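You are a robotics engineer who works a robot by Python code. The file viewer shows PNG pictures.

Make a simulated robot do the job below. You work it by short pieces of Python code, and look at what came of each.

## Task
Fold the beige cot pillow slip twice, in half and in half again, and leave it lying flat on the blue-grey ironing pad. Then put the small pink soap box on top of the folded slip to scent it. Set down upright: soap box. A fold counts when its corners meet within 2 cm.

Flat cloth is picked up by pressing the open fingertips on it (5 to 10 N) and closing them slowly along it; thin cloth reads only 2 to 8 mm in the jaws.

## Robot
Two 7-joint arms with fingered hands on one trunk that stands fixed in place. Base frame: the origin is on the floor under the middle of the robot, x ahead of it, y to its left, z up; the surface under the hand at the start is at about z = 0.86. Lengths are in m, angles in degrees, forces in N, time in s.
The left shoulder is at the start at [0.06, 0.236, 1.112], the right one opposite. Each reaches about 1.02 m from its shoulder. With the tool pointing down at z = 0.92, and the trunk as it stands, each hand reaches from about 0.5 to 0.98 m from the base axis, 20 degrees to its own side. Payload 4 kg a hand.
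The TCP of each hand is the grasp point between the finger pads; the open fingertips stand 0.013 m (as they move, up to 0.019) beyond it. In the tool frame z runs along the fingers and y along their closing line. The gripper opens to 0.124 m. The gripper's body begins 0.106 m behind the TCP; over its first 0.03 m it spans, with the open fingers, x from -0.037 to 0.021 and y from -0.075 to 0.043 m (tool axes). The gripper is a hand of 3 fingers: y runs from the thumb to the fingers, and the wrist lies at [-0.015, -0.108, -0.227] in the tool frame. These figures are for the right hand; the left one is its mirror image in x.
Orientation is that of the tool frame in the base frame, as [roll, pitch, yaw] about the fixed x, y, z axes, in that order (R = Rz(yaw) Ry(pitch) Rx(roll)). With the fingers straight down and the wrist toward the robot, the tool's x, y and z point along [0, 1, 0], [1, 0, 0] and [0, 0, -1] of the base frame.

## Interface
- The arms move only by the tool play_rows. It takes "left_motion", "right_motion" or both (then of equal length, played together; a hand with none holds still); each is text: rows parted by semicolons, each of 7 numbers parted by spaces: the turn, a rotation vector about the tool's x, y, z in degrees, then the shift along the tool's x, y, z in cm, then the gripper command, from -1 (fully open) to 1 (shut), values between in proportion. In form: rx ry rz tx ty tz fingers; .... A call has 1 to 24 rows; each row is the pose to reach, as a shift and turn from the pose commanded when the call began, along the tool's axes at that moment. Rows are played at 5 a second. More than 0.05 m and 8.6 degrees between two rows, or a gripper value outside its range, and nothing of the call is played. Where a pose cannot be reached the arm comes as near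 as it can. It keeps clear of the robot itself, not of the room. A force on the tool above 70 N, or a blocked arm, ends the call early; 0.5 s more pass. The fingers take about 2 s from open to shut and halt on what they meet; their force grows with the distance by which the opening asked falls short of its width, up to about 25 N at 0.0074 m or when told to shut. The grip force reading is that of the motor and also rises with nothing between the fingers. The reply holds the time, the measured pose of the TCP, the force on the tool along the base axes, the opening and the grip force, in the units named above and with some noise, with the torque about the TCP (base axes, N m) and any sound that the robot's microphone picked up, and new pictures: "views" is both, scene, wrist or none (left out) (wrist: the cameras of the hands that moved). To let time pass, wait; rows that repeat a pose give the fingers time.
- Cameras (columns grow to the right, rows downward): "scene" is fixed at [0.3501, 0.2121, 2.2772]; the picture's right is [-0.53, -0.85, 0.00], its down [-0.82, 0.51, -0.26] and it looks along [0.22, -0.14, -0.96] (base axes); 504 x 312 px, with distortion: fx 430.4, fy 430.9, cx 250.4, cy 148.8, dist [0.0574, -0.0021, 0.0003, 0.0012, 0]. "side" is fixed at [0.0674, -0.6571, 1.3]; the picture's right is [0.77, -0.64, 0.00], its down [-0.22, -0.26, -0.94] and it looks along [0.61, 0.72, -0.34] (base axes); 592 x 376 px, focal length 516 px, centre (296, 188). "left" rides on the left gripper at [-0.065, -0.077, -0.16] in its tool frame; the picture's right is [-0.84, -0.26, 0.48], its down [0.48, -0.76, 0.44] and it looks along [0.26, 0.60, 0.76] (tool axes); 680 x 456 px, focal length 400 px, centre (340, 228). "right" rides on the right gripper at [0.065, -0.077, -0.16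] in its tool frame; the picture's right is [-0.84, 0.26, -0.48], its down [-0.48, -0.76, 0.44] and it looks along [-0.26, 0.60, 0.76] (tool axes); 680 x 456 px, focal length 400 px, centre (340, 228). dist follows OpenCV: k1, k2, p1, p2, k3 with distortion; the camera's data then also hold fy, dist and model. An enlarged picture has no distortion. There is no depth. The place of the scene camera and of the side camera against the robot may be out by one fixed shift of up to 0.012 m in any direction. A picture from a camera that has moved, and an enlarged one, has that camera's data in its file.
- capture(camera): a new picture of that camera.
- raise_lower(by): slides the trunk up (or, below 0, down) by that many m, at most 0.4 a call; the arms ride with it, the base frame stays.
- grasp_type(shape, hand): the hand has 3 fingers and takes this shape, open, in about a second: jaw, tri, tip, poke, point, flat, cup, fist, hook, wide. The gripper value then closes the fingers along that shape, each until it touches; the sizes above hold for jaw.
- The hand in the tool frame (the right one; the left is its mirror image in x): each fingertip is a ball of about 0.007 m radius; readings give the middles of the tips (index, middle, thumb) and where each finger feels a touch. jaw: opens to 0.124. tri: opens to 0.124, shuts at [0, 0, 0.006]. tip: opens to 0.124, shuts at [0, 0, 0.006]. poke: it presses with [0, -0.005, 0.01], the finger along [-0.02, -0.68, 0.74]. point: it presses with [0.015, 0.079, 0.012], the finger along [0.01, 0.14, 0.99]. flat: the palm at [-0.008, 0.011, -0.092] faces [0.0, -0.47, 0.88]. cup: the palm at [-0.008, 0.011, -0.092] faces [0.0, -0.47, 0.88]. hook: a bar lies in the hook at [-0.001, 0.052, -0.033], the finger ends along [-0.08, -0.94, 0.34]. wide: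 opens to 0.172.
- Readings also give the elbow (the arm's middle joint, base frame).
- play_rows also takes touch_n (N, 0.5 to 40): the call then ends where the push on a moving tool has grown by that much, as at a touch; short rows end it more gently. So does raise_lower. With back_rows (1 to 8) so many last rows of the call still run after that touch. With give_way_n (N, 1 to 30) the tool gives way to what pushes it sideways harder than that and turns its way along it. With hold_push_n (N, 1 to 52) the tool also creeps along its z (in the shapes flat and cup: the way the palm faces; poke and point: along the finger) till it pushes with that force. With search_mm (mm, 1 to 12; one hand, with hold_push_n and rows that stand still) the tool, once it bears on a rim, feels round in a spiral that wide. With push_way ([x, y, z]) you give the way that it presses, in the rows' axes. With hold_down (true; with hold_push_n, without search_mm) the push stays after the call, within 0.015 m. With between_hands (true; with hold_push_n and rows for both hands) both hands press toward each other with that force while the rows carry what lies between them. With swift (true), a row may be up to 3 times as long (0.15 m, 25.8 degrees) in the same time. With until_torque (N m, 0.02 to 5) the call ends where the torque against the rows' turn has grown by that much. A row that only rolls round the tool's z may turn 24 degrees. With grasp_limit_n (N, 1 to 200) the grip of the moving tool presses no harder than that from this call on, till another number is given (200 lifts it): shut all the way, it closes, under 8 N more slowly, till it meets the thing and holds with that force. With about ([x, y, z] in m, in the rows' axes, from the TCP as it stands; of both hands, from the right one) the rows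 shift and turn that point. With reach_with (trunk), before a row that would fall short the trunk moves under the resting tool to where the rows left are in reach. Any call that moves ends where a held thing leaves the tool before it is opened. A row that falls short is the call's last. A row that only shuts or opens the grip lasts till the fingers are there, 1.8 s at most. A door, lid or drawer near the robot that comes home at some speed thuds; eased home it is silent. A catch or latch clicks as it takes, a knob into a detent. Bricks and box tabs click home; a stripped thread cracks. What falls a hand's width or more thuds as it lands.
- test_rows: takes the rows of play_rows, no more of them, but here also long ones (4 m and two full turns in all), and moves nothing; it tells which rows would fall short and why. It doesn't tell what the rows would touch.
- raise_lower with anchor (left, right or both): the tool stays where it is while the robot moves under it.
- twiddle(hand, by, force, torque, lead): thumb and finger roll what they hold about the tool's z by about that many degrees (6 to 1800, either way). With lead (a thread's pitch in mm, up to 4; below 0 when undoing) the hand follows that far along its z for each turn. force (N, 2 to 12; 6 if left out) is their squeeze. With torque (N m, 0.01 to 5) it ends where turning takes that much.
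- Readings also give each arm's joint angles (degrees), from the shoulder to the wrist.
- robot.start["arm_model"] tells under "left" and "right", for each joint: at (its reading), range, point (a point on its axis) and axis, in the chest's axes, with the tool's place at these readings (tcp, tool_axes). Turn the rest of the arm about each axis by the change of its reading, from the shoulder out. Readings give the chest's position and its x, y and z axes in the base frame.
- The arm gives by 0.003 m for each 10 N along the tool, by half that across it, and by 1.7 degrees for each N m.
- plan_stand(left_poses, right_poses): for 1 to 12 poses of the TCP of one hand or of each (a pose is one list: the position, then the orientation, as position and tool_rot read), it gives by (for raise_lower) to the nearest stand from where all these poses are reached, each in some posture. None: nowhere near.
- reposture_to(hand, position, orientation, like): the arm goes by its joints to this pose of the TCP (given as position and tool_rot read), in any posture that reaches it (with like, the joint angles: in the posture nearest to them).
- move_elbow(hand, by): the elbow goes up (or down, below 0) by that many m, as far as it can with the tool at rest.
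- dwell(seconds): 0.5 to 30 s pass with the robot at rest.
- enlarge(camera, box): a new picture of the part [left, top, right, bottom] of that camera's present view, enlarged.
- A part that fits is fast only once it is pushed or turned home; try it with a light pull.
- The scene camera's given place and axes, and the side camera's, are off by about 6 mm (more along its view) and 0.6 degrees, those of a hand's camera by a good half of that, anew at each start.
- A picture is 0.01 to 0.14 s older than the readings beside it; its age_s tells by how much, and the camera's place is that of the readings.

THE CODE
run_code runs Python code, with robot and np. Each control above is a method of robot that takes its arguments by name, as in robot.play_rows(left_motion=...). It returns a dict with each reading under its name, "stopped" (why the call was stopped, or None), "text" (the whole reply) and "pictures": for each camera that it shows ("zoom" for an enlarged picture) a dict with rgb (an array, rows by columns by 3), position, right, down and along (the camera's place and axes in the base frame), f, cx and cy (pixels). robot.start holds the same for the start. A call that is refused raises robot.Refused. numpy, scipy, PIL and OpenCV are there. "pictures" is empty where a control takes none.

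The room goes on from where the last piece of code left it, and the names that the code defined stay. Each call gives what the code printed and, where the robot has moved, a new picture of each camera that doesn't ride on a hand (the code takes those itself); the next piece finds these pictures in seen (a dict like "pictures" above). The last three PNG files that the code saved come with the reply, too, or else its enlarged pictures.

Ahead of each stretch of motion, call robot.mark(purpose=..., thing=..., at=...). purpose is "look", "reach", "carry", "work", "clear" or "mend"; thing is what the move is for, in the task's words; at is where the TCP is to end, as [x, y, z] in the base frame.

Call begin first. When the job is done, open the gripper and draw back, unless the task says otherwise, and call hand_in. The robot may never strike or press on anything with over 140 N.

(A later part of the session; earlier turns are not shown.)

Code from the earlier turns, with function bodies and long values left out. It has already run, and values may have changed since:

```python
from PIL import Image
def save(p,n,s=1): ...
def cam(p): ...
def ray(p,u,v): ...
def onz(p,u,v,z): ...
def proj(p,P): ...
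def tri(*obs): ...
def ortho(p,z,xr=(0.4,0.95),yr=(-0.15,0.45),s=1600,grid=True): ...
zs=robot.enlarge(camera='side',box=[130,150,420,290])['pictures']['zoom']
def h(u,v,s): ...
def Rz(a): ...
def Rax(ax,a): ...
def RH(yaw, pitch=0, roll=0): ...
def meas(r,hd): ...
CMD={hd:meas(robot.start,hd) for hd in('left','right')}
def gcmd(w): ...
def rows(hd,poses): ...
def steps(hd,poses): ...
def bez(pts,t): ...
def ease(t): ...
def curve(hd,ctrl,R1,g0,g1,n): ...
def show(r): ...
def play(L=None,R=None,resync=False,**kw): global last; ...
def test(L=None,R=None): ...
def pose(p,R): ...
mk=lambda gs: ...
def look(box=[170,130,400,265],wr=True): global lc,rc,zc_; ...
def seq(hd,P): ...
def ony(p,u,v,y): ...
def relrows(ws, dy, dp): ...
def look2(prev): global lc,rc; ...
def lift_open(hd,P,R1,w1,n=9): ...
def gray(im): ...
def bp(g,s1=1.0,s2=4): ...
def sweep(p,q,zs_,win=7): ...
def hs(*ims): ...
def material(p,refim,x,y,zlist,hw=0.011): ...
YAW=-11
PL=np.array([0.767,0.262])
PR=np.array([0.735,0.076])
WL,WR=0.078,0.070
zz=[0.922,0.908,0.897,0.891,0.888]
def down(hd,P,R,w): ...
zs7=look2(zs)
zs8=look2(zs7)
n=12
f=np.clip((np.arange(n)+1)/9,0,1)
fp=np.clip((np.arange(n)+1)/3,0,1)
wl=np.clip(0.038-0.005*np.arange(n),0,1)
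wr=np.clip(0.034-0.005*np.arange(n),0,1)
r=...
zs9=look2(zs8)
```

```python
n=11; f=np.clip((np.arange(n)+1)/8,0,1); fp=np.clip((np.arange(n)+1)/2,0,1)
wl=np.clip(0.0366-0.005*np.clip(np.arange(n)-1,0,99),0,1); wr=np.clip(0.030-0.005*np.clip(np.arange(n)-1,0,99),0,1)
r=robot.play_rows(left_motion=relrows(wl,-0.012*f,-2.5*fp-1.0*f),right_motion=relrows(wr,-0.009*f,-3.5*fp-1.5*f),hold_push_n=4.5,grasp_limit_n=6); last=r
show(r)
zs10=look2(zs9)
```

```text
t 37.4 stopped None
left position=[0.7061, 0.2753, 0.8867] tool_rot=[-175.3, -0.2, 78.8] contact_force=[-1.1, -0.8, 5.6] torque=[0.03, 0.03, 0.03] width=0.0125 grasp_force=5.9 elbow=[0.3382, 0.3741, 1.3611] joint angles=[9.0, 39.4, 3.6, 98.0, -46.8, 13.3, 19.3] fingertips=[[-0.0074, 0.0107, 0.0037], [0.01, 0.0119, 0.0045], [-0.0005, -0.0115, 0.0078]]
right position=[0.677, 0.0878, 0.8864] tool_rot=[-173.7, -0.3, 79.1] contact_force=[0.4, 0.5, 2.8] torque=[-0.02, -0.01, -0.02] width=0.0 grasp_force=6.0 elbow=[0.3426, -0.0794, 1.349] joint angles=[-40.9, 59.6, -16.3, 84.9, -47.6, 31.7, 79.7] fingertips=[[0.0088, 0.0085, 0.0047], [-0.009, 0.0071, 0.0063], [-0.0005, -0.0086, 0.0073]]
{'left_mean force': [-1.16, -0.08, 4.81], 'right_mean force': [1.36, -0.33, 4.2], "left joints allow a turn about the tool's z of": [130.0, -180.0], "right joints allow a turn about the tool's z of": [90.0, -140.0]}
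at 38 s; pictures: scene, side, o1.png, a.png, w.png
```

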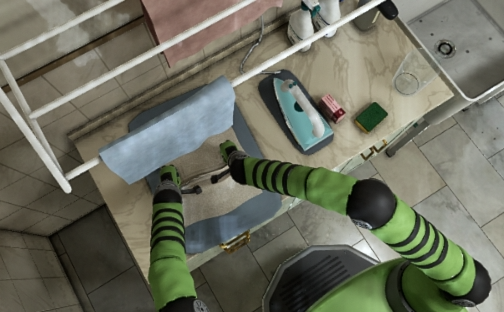

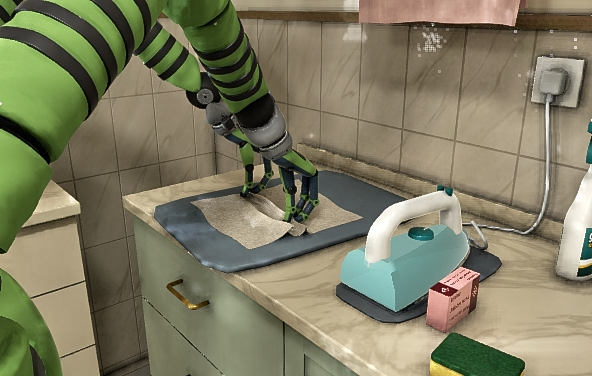

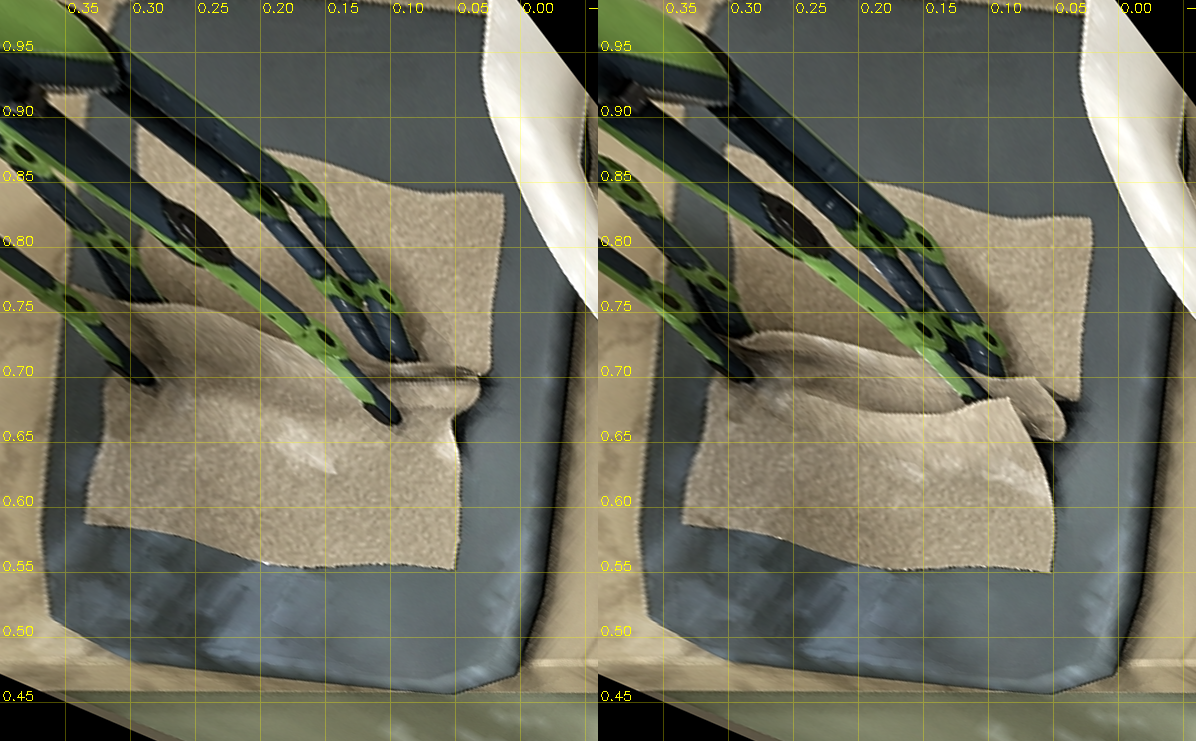

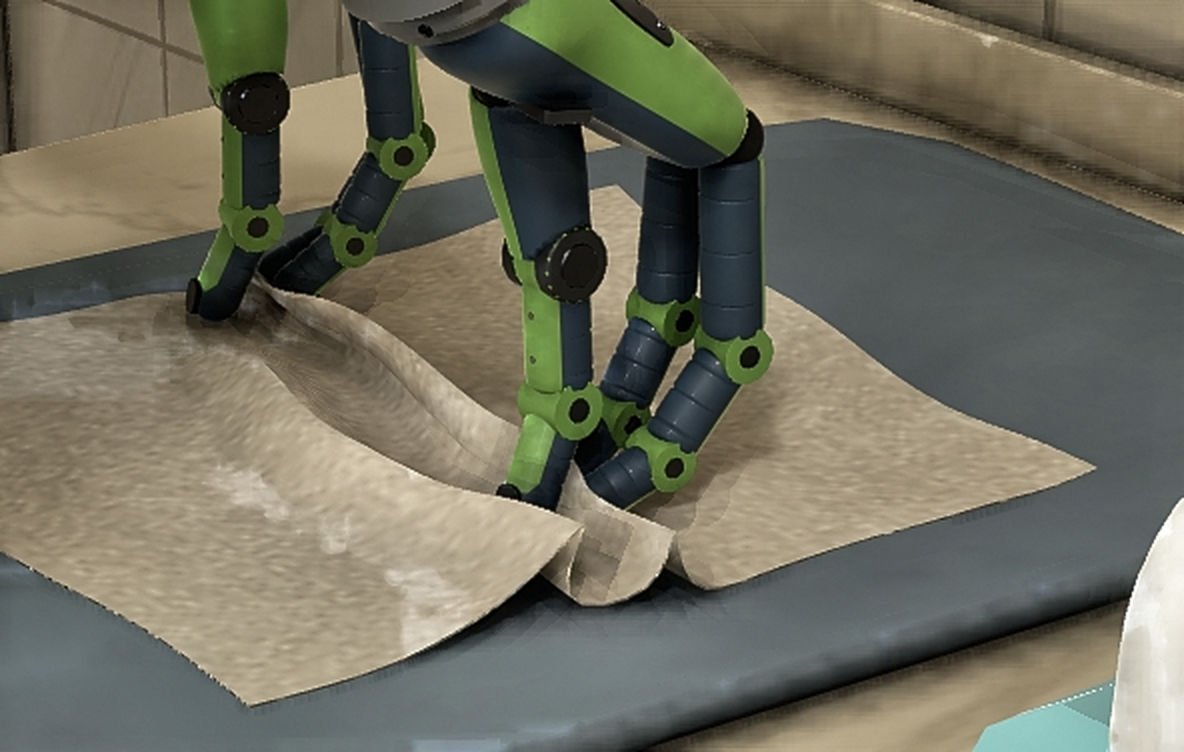

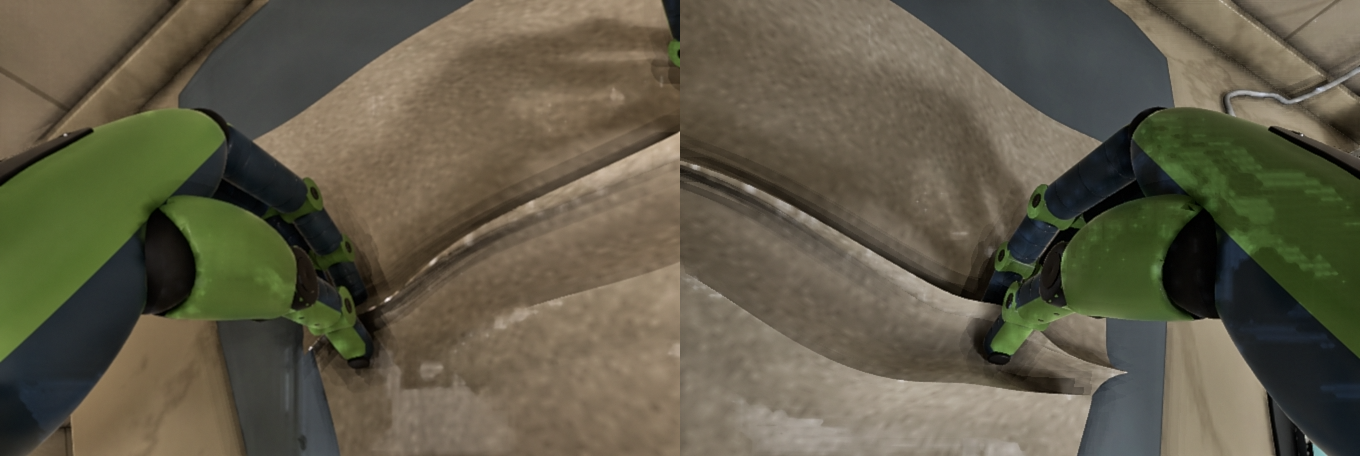

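```python
a=robot.enlarge(camera='left',box=[280,260,440,380])['pictures']['zoom']; save(a,'a.png',1.6)
b=robot.enlarge(camera='side',box=[232,172,292,210])['pictures']['zoom']; save(b,'b.png',2)
c=robot.enlarge(camera='side',box=[266,200,326,240])['pictures']['zoom']; save(c,'c.png',2)
```

```text
at 38 s; pictures: a.png, b.png, c.png
```

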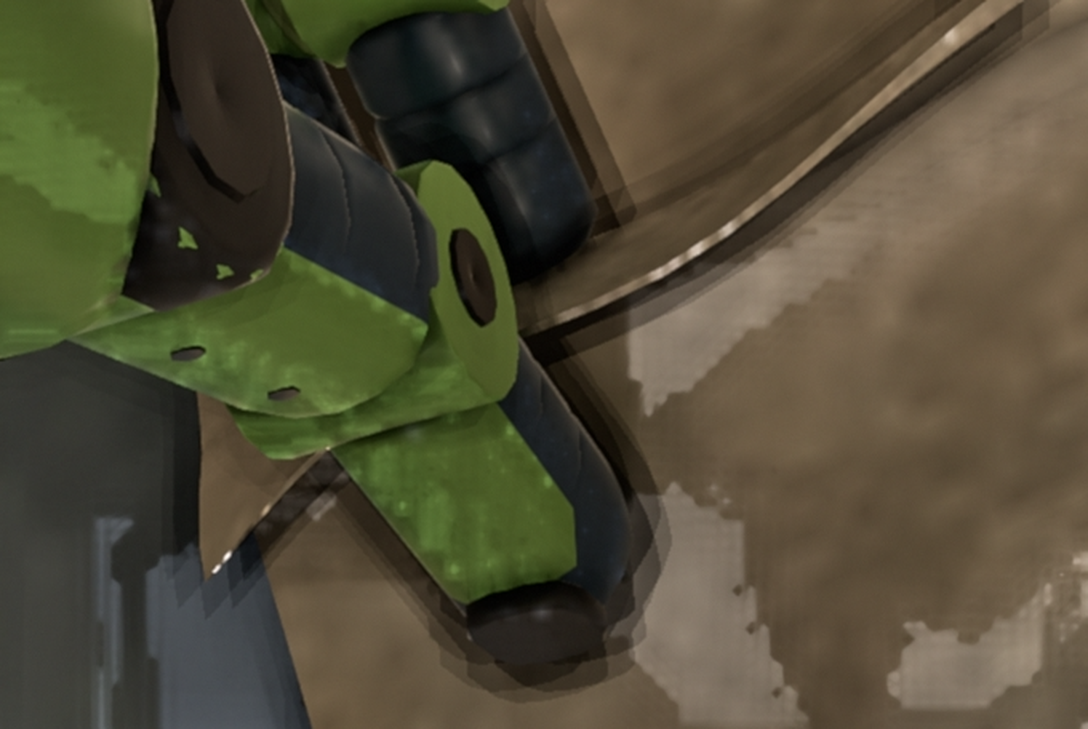

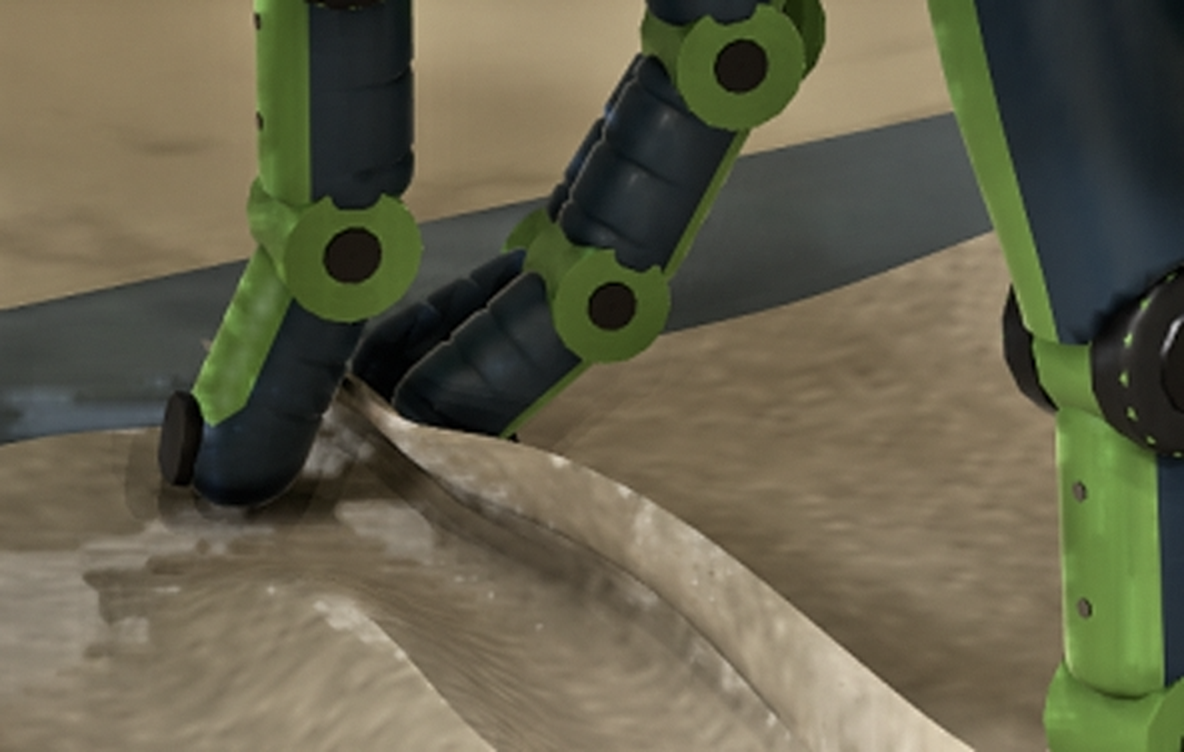

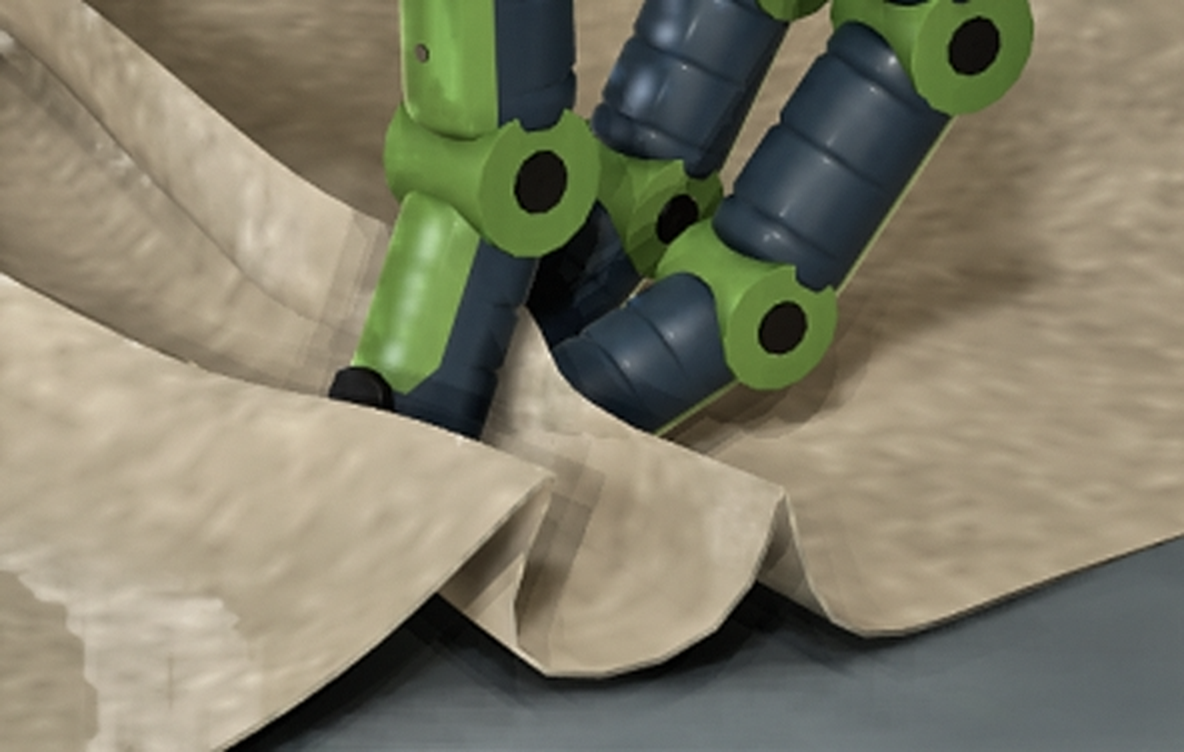

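```python
for hd in('left','right'): CMD[hd]=meas(last,hd)
def zrows(dz): return '; '.join('0 0 0 0 0 %.3f 1'%(-d*100) for d in dz)
dz=[0.0007,0.0012,0.0015,0.0015,0.0015]
r=robot.play_rows(left_motion=zrows(dz),right_motion=zrows([0.001]*5),grasp_limit_n=10); last=r; show(r)
for hd in('left','right'): CMD[hd]=meas(last,hd)
if r['left_width']<0.007:
    P={hd:[(CMD[hd][0]+[0,0,d],CMD[hd][1],1) for d in(0.003,0.008,0.015,0.023,0.03)] for hd in CMD}
    r=play(P['left'],P['right'])
zs11=look2(zs10)
```

```text
t 38.7 stopped None
left position=[0.7066, 0.2747, 0.8867] tool_rot=[-175.4, 0.1, 78.8] contact_force=[1.2, 0.7, 2.5] torque=[0.03, -0.06, -0.01] width=0.0016 grasp_force=10.1 elbow=[0.3407, 0.3689, 1.361] joint angles=[9.0, 39.4, 3.6, 98.0, -46.8, 13.1, 19.3] fingertips=[[-0.0081, 0.009, 0.0036], [0.0093, 0.0101, 0.0057], [-0.0001, -0.0053, 0.0076]]
right position=[0.6771, 0.0879, 0.8864] tool_rot=[-173.7, -0.3, 79.1] contact_force=[-0.1, -1.0, 3.8] torque=[0.01, 0.0, -0.04] width=0.0 grasp_force=9.8 elbow=[0.3426, -0.0794, 1.349] joint angles=[-40.9, 59.5, -16.3, 85.0, -47.6, 31.7, 79.7] fingertips=[[0.0078, 0.0083, 0.0054], [-0.0083, 0.0059, 0.0063], [-0.0005, -0.0086, 0.0073]]
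{'left_mean force': [1.27, -0.38, 3.25], 'right_mean force': [1.19, 0.11, 3.37], "left joints allow a turn about the tool's z of": [130.0, -180.0], "right joints allow a turn about the tool's z of": [90.0, -140.0]}
t 40.3 stopped None
left position=[0.7067, 0.2747, 0.9173] tool_rot=[-175.3, 0.1, 78.7] contact_force=[-0.6, -1.5, 0.5] torque=[0.01, 0.0, -0.02] width=0.0005 grasp_force=9.6 elbow=[0.3265, 0.3757, 1.3699] joint angles=[10.2, 36.7, 6.7, 97.8, -44.8, 16.8, 17.1] fingertips=[[-0.0084, 0.0078, 0.0051], [0.0094, 0.0085, 0.0037], [-0.0001, -0.0053, 0.0076]]
right position=[0.6761, 0.0891, 0.9152] tool_rot=[-173.7, -0.3, 79.1] contact_force=[0.3, 0.8, -0.3] torque=[-0.01, 0.01, -0.01] width=0.0 grasp_force=10.2 elbow=[0.334, -0.0885, 1.3603] joint angles=[-40.9, 56.9, -15.2, 84.7, -46.4, 34.4, 77.2] fingertips=[[0.0078, 0.0083, 0.0054], [-0.0083, 0.0059, 0.0063], [-0.0005, -0.0086, 0.0073]]
{"left joints allow a turn about the tool's z of": [130.0, -170.0], "right joints allow a turn about the tool's z of": [90.0, -150.0]}
at 40 s; pictures: scene, side, o1.png, a.png, w.png
```

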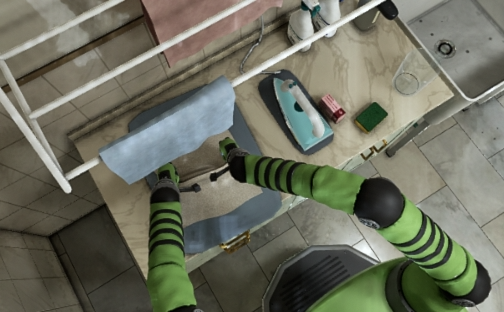

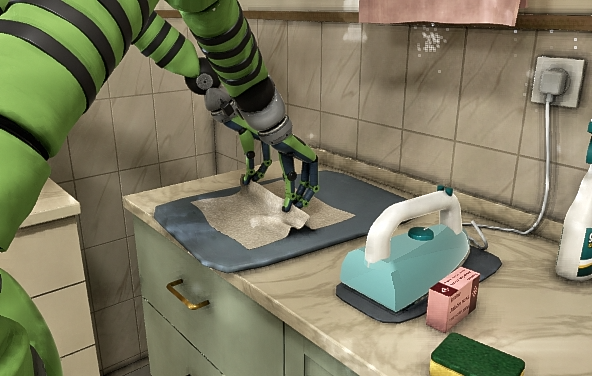

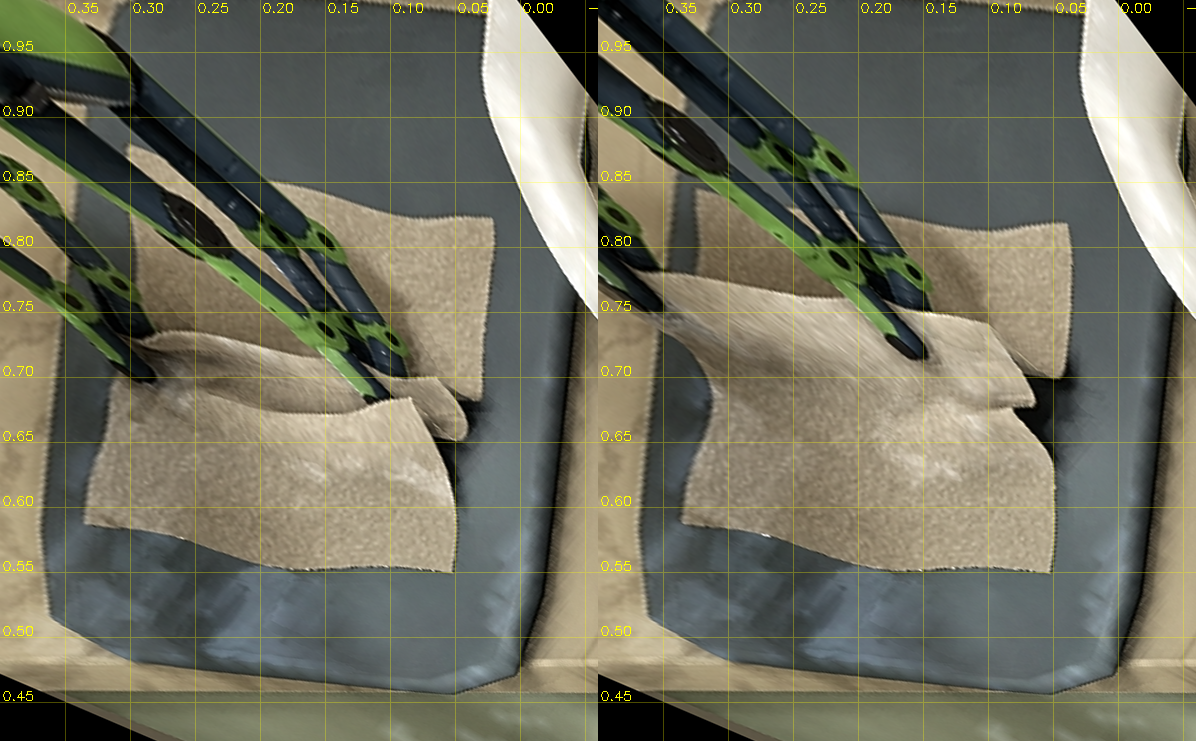

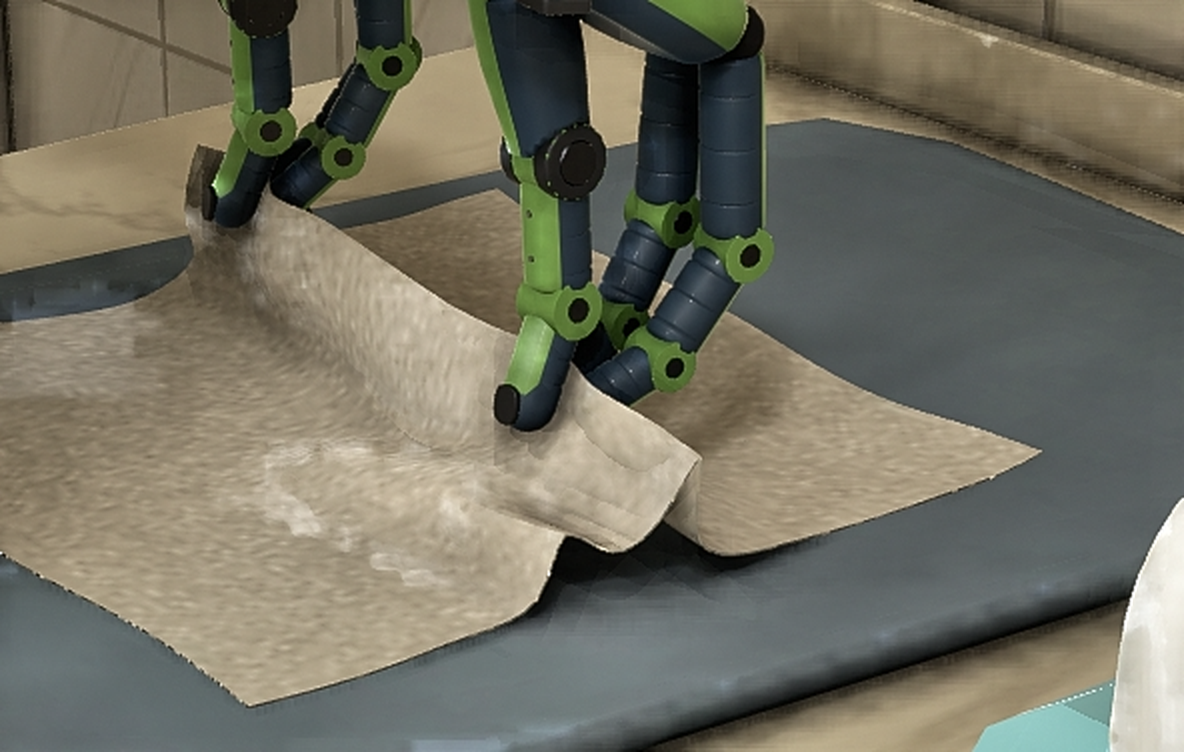

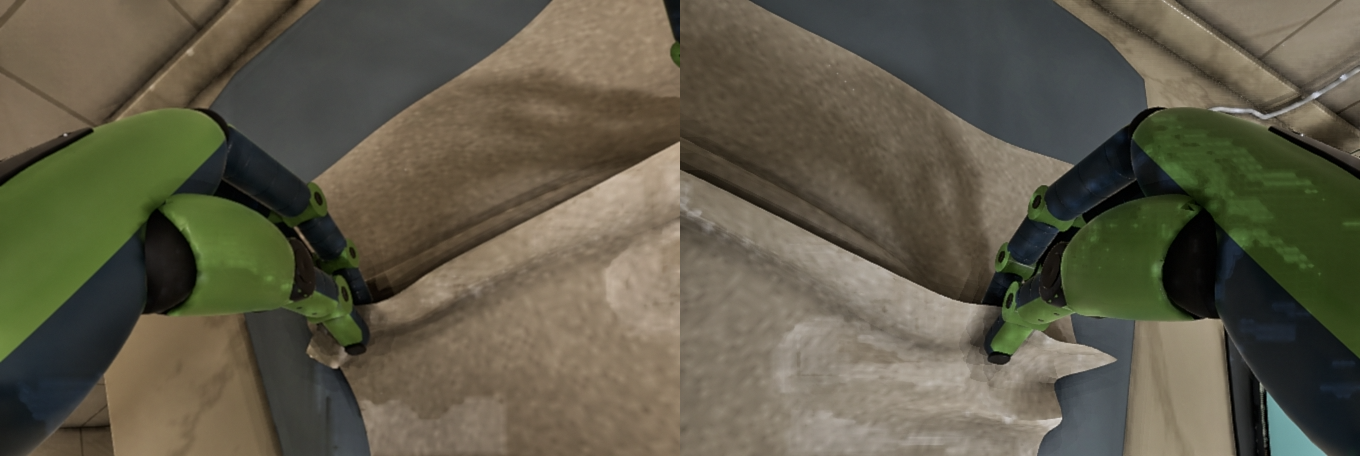

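```python
robot.mark(purpose='work',thing='beige cot pillow slip',at=[0.735,0.275,1.085])
Lp=curve('left',[[0.705,0.276,1.0],[0.733,0.277,1.085]],RH(-9,22),1,1,14)
Rp=curve('right',[[0.675,0.089,1.0],[0.705,0.089,1.085]],RH(-9,22),1,1,14)
test(Lp,Rp)
r=play(Lp,Rp)
a=robot.enlarge(camera='side',box=[190,70,400,250])['pictures']['zoom']; save(a,'a.png',2)
lc=robot.capture(camera='left')['pictures']['left']; rc=robot.capture(camera='right')['pictures']['right']
Image.fromarray(hs(lc['rgb'],rc['rgb'])).save('w.png')
```

```text
L steps [0.015 2.373]
R steps [0.015 2.522]
every row is in reach
left fingertips at the last pose, as now bent (base frame): [[0.74, 0.267, 1.082], [0.743, 0.285, 1.083], [0.73, 0.277, 1.075]]
right fingertips at the last pose, as now bent (base frame): [[0.714, 0.097, 1.083], [0.711, 0.081, 1.082], [0.699, 0.09, 1.075]]
t 43.5 stopped None
left position=[0.7323, 0.2761, 1.0858] tool_rot=[158.4, -0.3, 80.9] contact_force=[-0.8, -0.4, 0.5] torque=[-0.02, 0.0, 0.0] width=0.0004 grasp_force=9.6 elbow=[0.2344, 0.3328, 1.4588] joint angles=[-12.1, 20.8, -18.6, 107.2, -43.7, -6.9, 24.1] fingertips=[[-0.0084, 0.0078, 0.0051], [0.0094, 0.0085, 0.0037], [-0.0001, -0.0053, 0.0076]]
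right position=[0.7035, 0.0907, 1.0852] tool_rot=[158.0, -0.2, 81.0] contact_force=[0.5, 1.0, 0.4] torque=[0.01, 0.02, 0.02] width=0.0 grasp_force=10.5 elbow=[0.2173, -0.045, 1.424] joint angles=[-65.5, 50.5, -39.7, 93.1, -68.9, 28.4, 102.8] fingertips=[[0.0078, 0.0083, 0.0054], [-0.0083, 0.0059, 0.0063], [-0.0005, -0.0086, 0.0073]]
{"left joints allow a turn about the tool's z of": [0.0, -50.0], "right joints allow a turn about the tool's z of": [120.0, -40.0]}
at 44 s; pictures: scene, side, a.png, w.png
```

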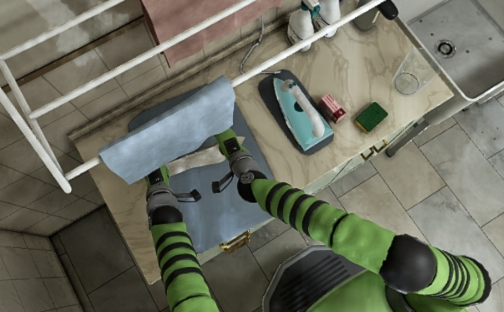

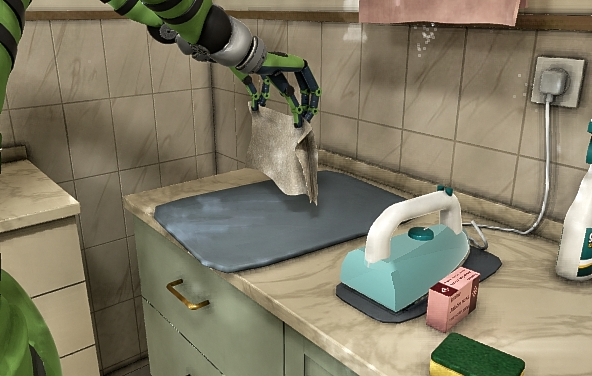

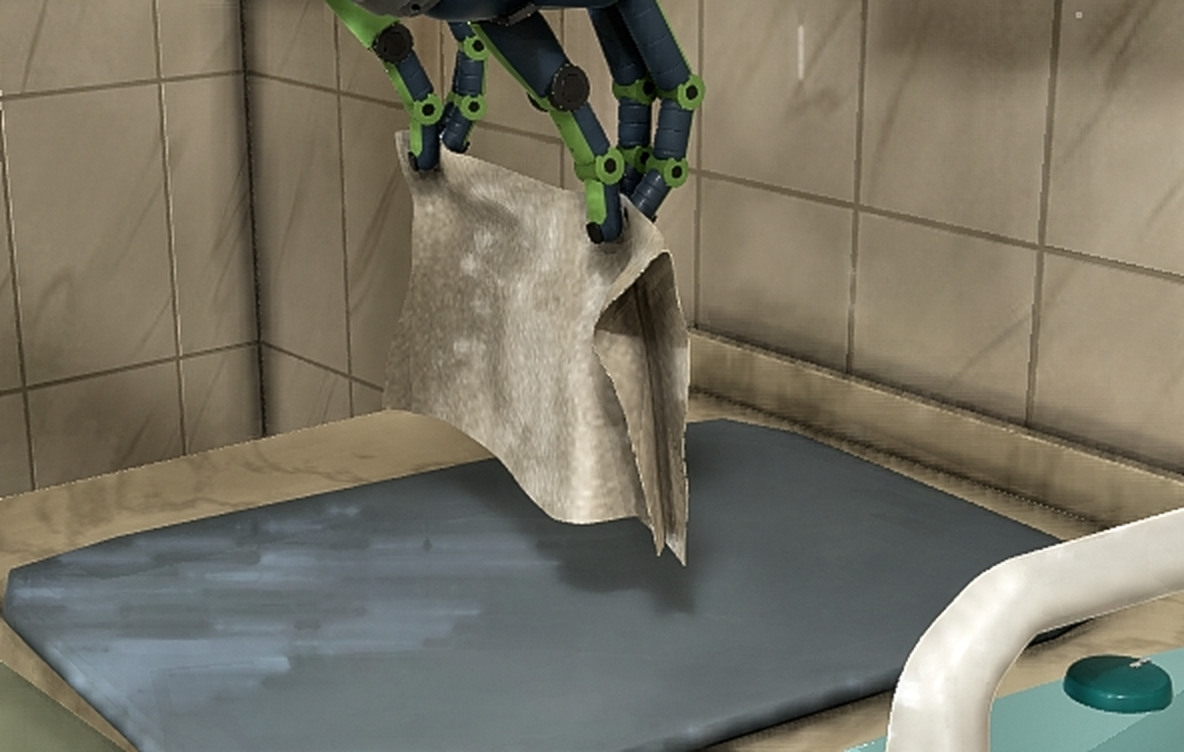

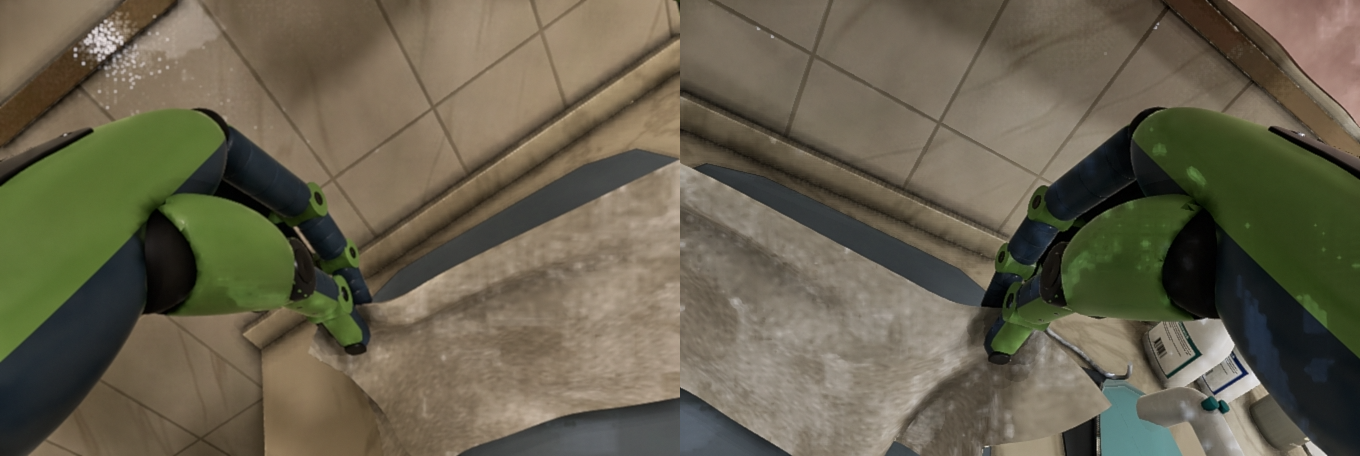

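```python
b=robot.enlarge(camera='scene',box=[150,125,260,195])['pictures']['zoom']; save(b,'b.png',2)
c=robot.enlarge(camera='side',box=[225,95,345,215])['pictures']['zoom']; save(c,'c.png',2)
for nm,u,v in[('NR',660,555),('FR',684,565),('NL',385,408),('crest R',664,251),('crest L',397,132),('low mid',570,523)]:
    o,d=ray(a,*h(u,v,2))
    nrm=Rz(-9)@np.array([1,0,0.]); t=(np.array([0.7035,0.09,1.08])-o)@nrm/(d@nrm); print(nm,(o+t*d).round(3))
```

```text
NR [0.696 0.045 0.931]
FR [0.693 0.025 0.933]
NL [0.743 0.338 0.923]
crest R [0.696 0.045 1.077]
crest L [0.738 0.311 1.088]
low mid [0.709 0.128 0.92 ]
at 44 s; pictures: b.png, c.png
```

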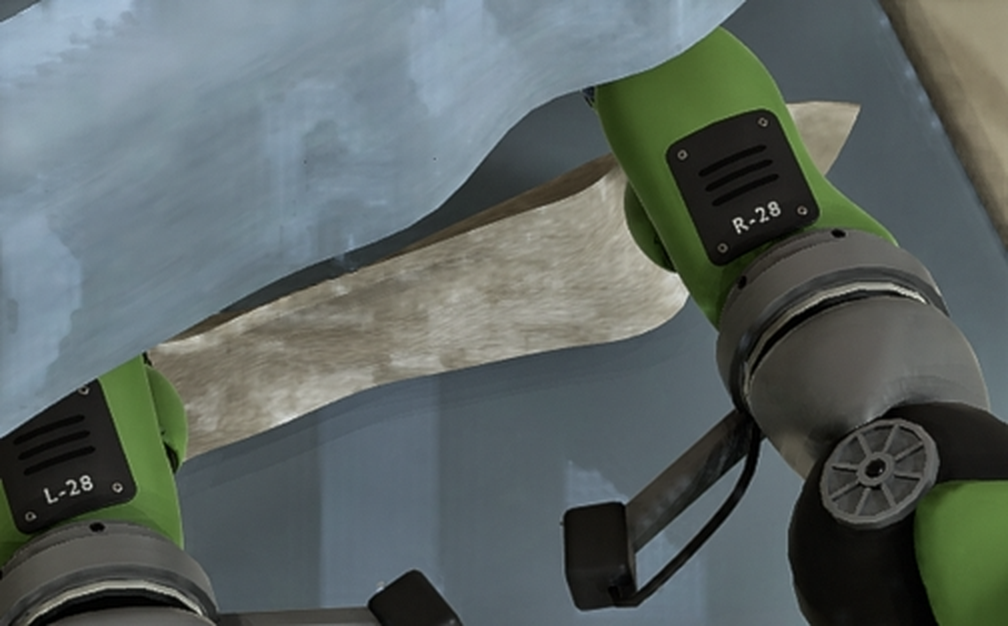

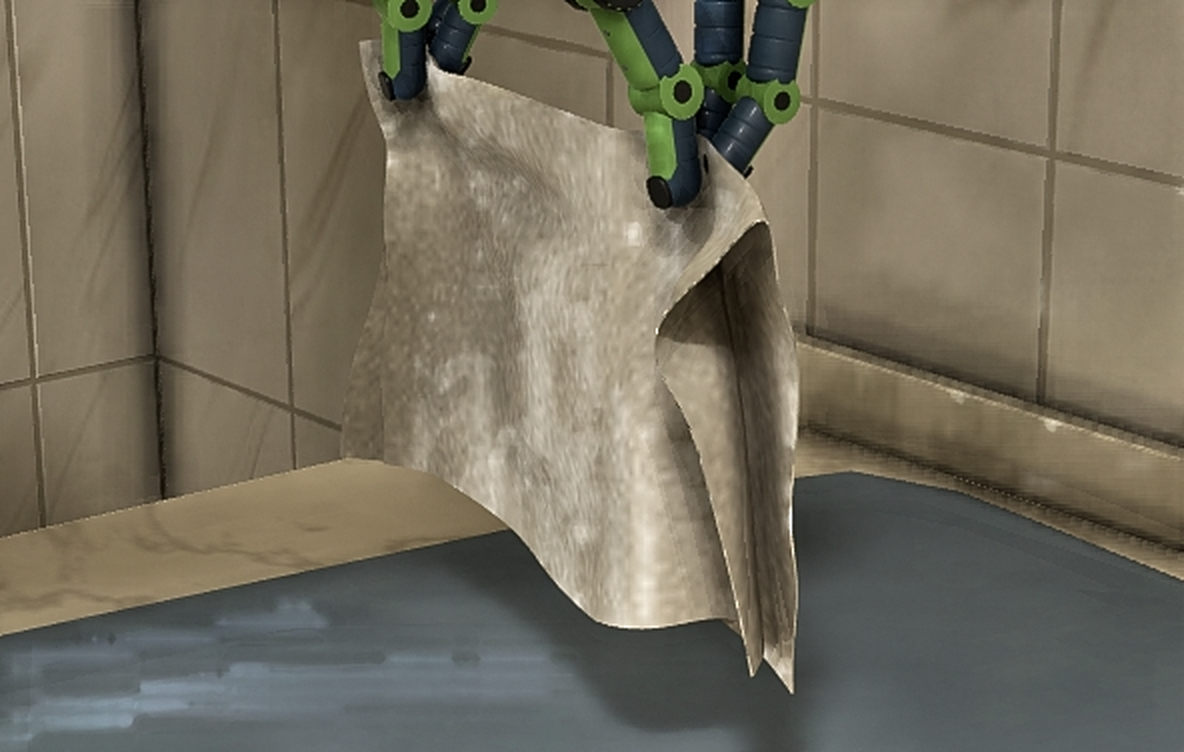

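```python
HALF=np.linalg.norm(CMD['left'][0]-CMD['right'][0])/2+0.001
def pair(c,yaw,pitch,g=1):
    off=Rz(yaw)@np.array([0,HALF,0]); R=RH(yaw,pitch)
    return (np.array(c)+off,R,g),(np.array(c)-off,R,g)
from scipy.interpolate import CubicSpline
c0=(CMD['left'][0]+CMD['right'][0])/2; print(c0,HALF)
K=np.array([[*c0,-8.6,22],[0.77,0.181,1.084,-7,22],[0.80,0.180,1.068,-6,22],[0.785,0.181,1.045,-6,22],[0.745,0.183,1.018,-5,22],[0.70,0.185,0.982,-5,22],[0.655,0.187,0.944,-4,22],[0.615,0.189,0.912,-4,22],[0.585,0.190,0.899,-4,22]])
cs=CubicSpline([0,3,6,8.5,11.5,14.5,17.5,20.5,24],K,bc_type='clamped')
PP=[pair(k[:3],k[3],k[4]) for k in cs(np.arange(1,25))]
Lp=[p[0] for p in PP]; Rp=[p[1] for p in PP]
test(Lp,Rp)
robot.mark(purpose='work',thing='beige cot pillow slip',at=list(map(float,Lp[-1][0].round(3))))
r=play(Lp,Rp)
zs12=look2(zs11)
a=robot.enlarge(camera='side',box=[170,160,340,260])['pictures']['zoom']; save(a,'a.png',2)
```

```text
[0.719 0.183 1.085] 0.09603683496413379
L steps [0.021 0.7  ]
R steps [0.023 0.7  ]
every row is in reach
left fingertips at the last pose, as now bent (base frame): [[0.599, 0.278, 0.897], [0.6, 0.296, 0.898], [0.588, 0.287, 0.89]]
right fingertips at the last pose, as now bent (base frame): [[0.587, 0.102, 0.897], [0.585, 0.086, 0.896], [0.572, 0.094, 0.889]]
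t 49.4 stopped None
left position=[0.5914, 0.2855, 0.8988] tool_rot=[158.1, -0.1, 86.2] contact_force=[-0.3, -1.8, 0.0] torque=[-0.02, -0.02, -0.01] width=0.0004 grasp_force=10.0 elbow=[0.304, 0.2614, 1.4264] joint angles=[-25.0, 36.2, -44.1, 136.8, -20.7, -50.0, 9.4] fingertips=[[-0.0084, 0.0078, 0.0051], [0.0094, 0.0085, 0.0037], [-0.0001, -0.0053, 0.0076]]
right position=[0.577, 0.0963, 0.8993] tool_rot=[158.1, -0.1, 86.2] contact_force=[0.4, 2.6, 0.0] torque=[0.0, -0.02, 0.01] width=0.0 grasp_force=9.7 elbow=[0.2184, 0.0017, 1.3891] joint angles=[-66.8, 58.3, -29.1, 117.7, -116.3, 37.1, 162.4] fingertips=[[0.0078, 0.0083, 0.0054], [-0.0083, 0.0059, 0.0063], [-0.0005, -0.0086, 0.0073]]
{"left joints allow a turn about the tool's z of": [190.0, -70.0], "right joints allow a turn about the tool's z of": [170.0, -260.0]}
at 49 s; pictures: scene, side, o1.png, w.png, a.png
```

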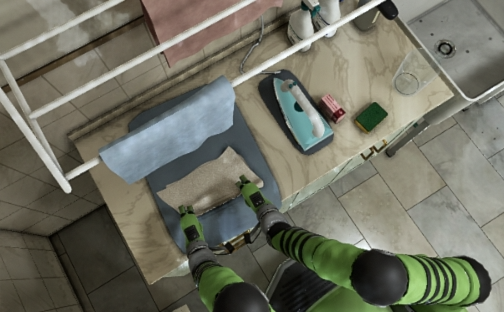

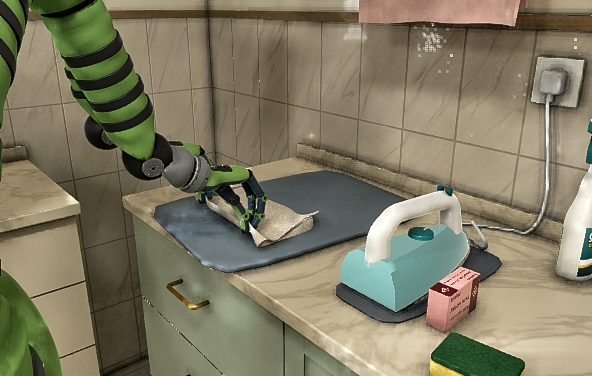

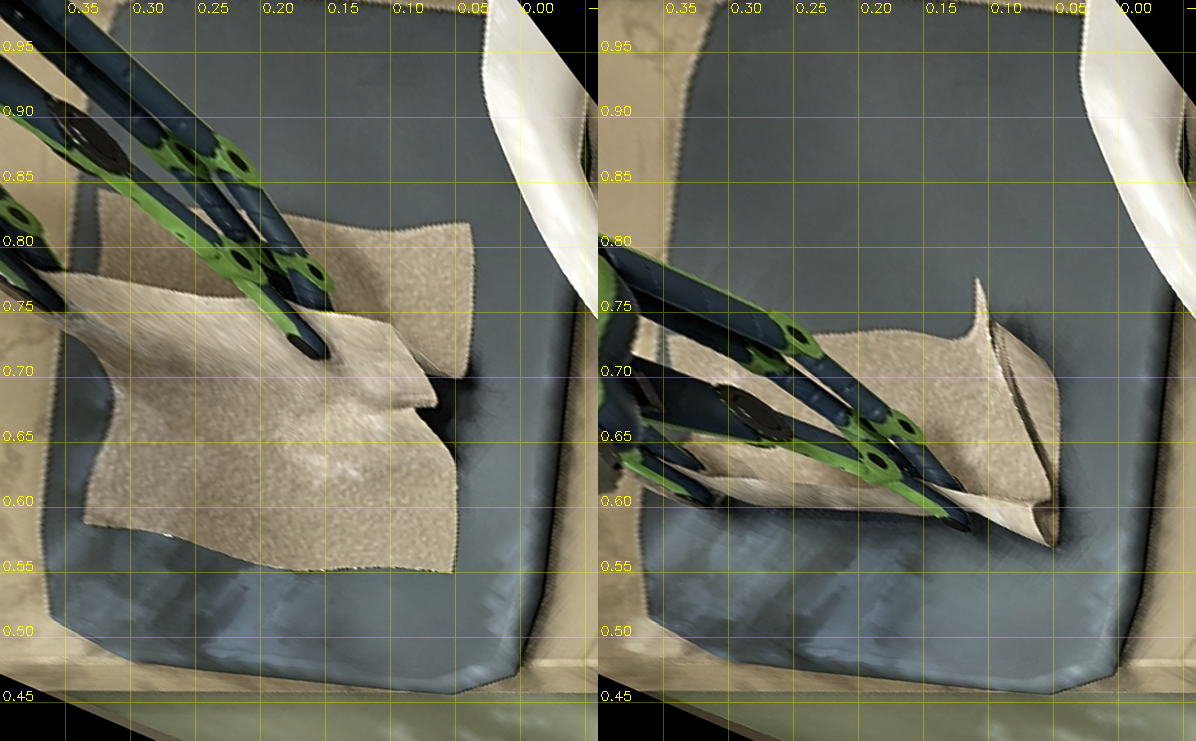

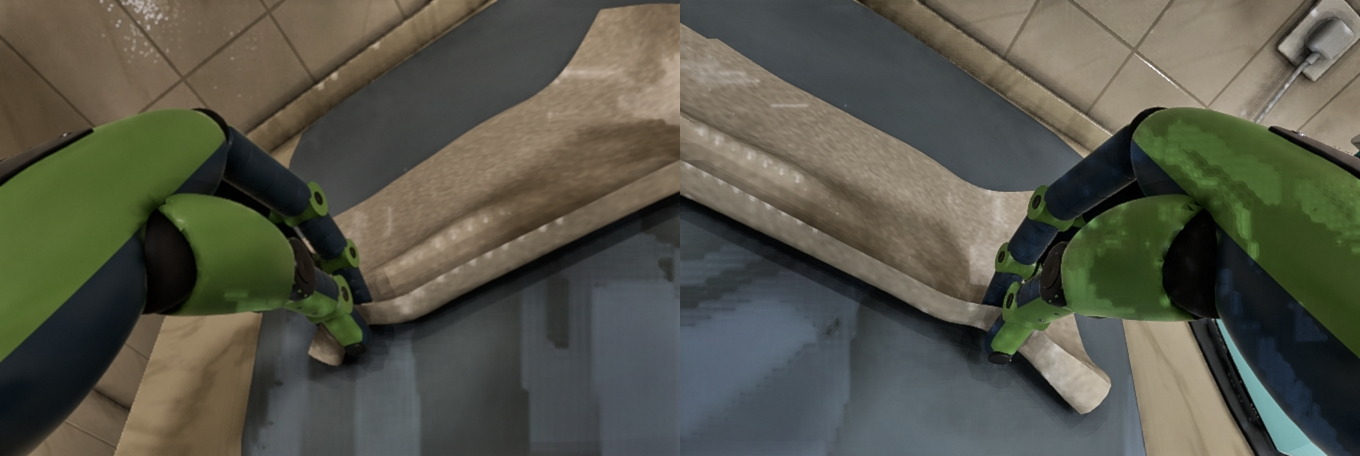

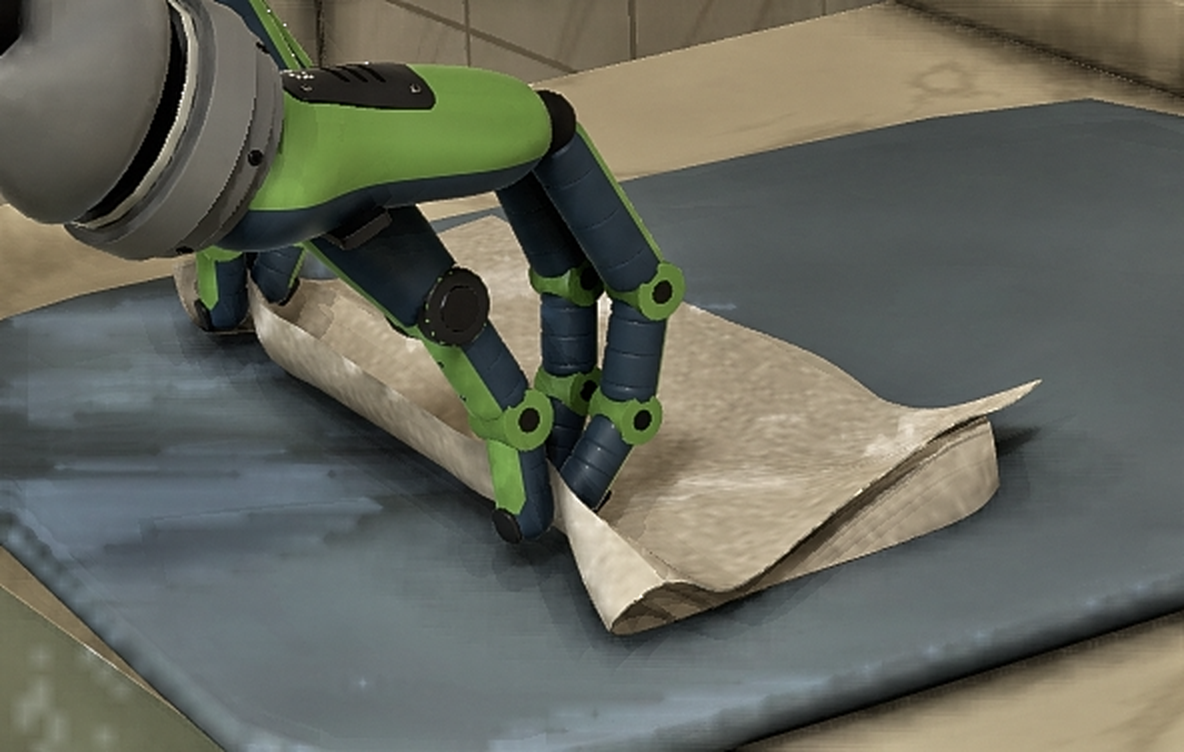

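```python
b=robot.enlarge(camera='scene',box=[150,135,280,220])['pictures']['zoom']; save(b,'b.png',2)
c=robot.enlarge(camera='side',box=[255,200,330,250])['pictures']['zoom']; save(c,'c.png',2)
Image.fromarray(ortho(b,0.875,(0.53,0.80),(0.0,0.37),2600)).save('o1.png')
```

```text
at 49 s; pictures: b.png, c.png, o1.png
```

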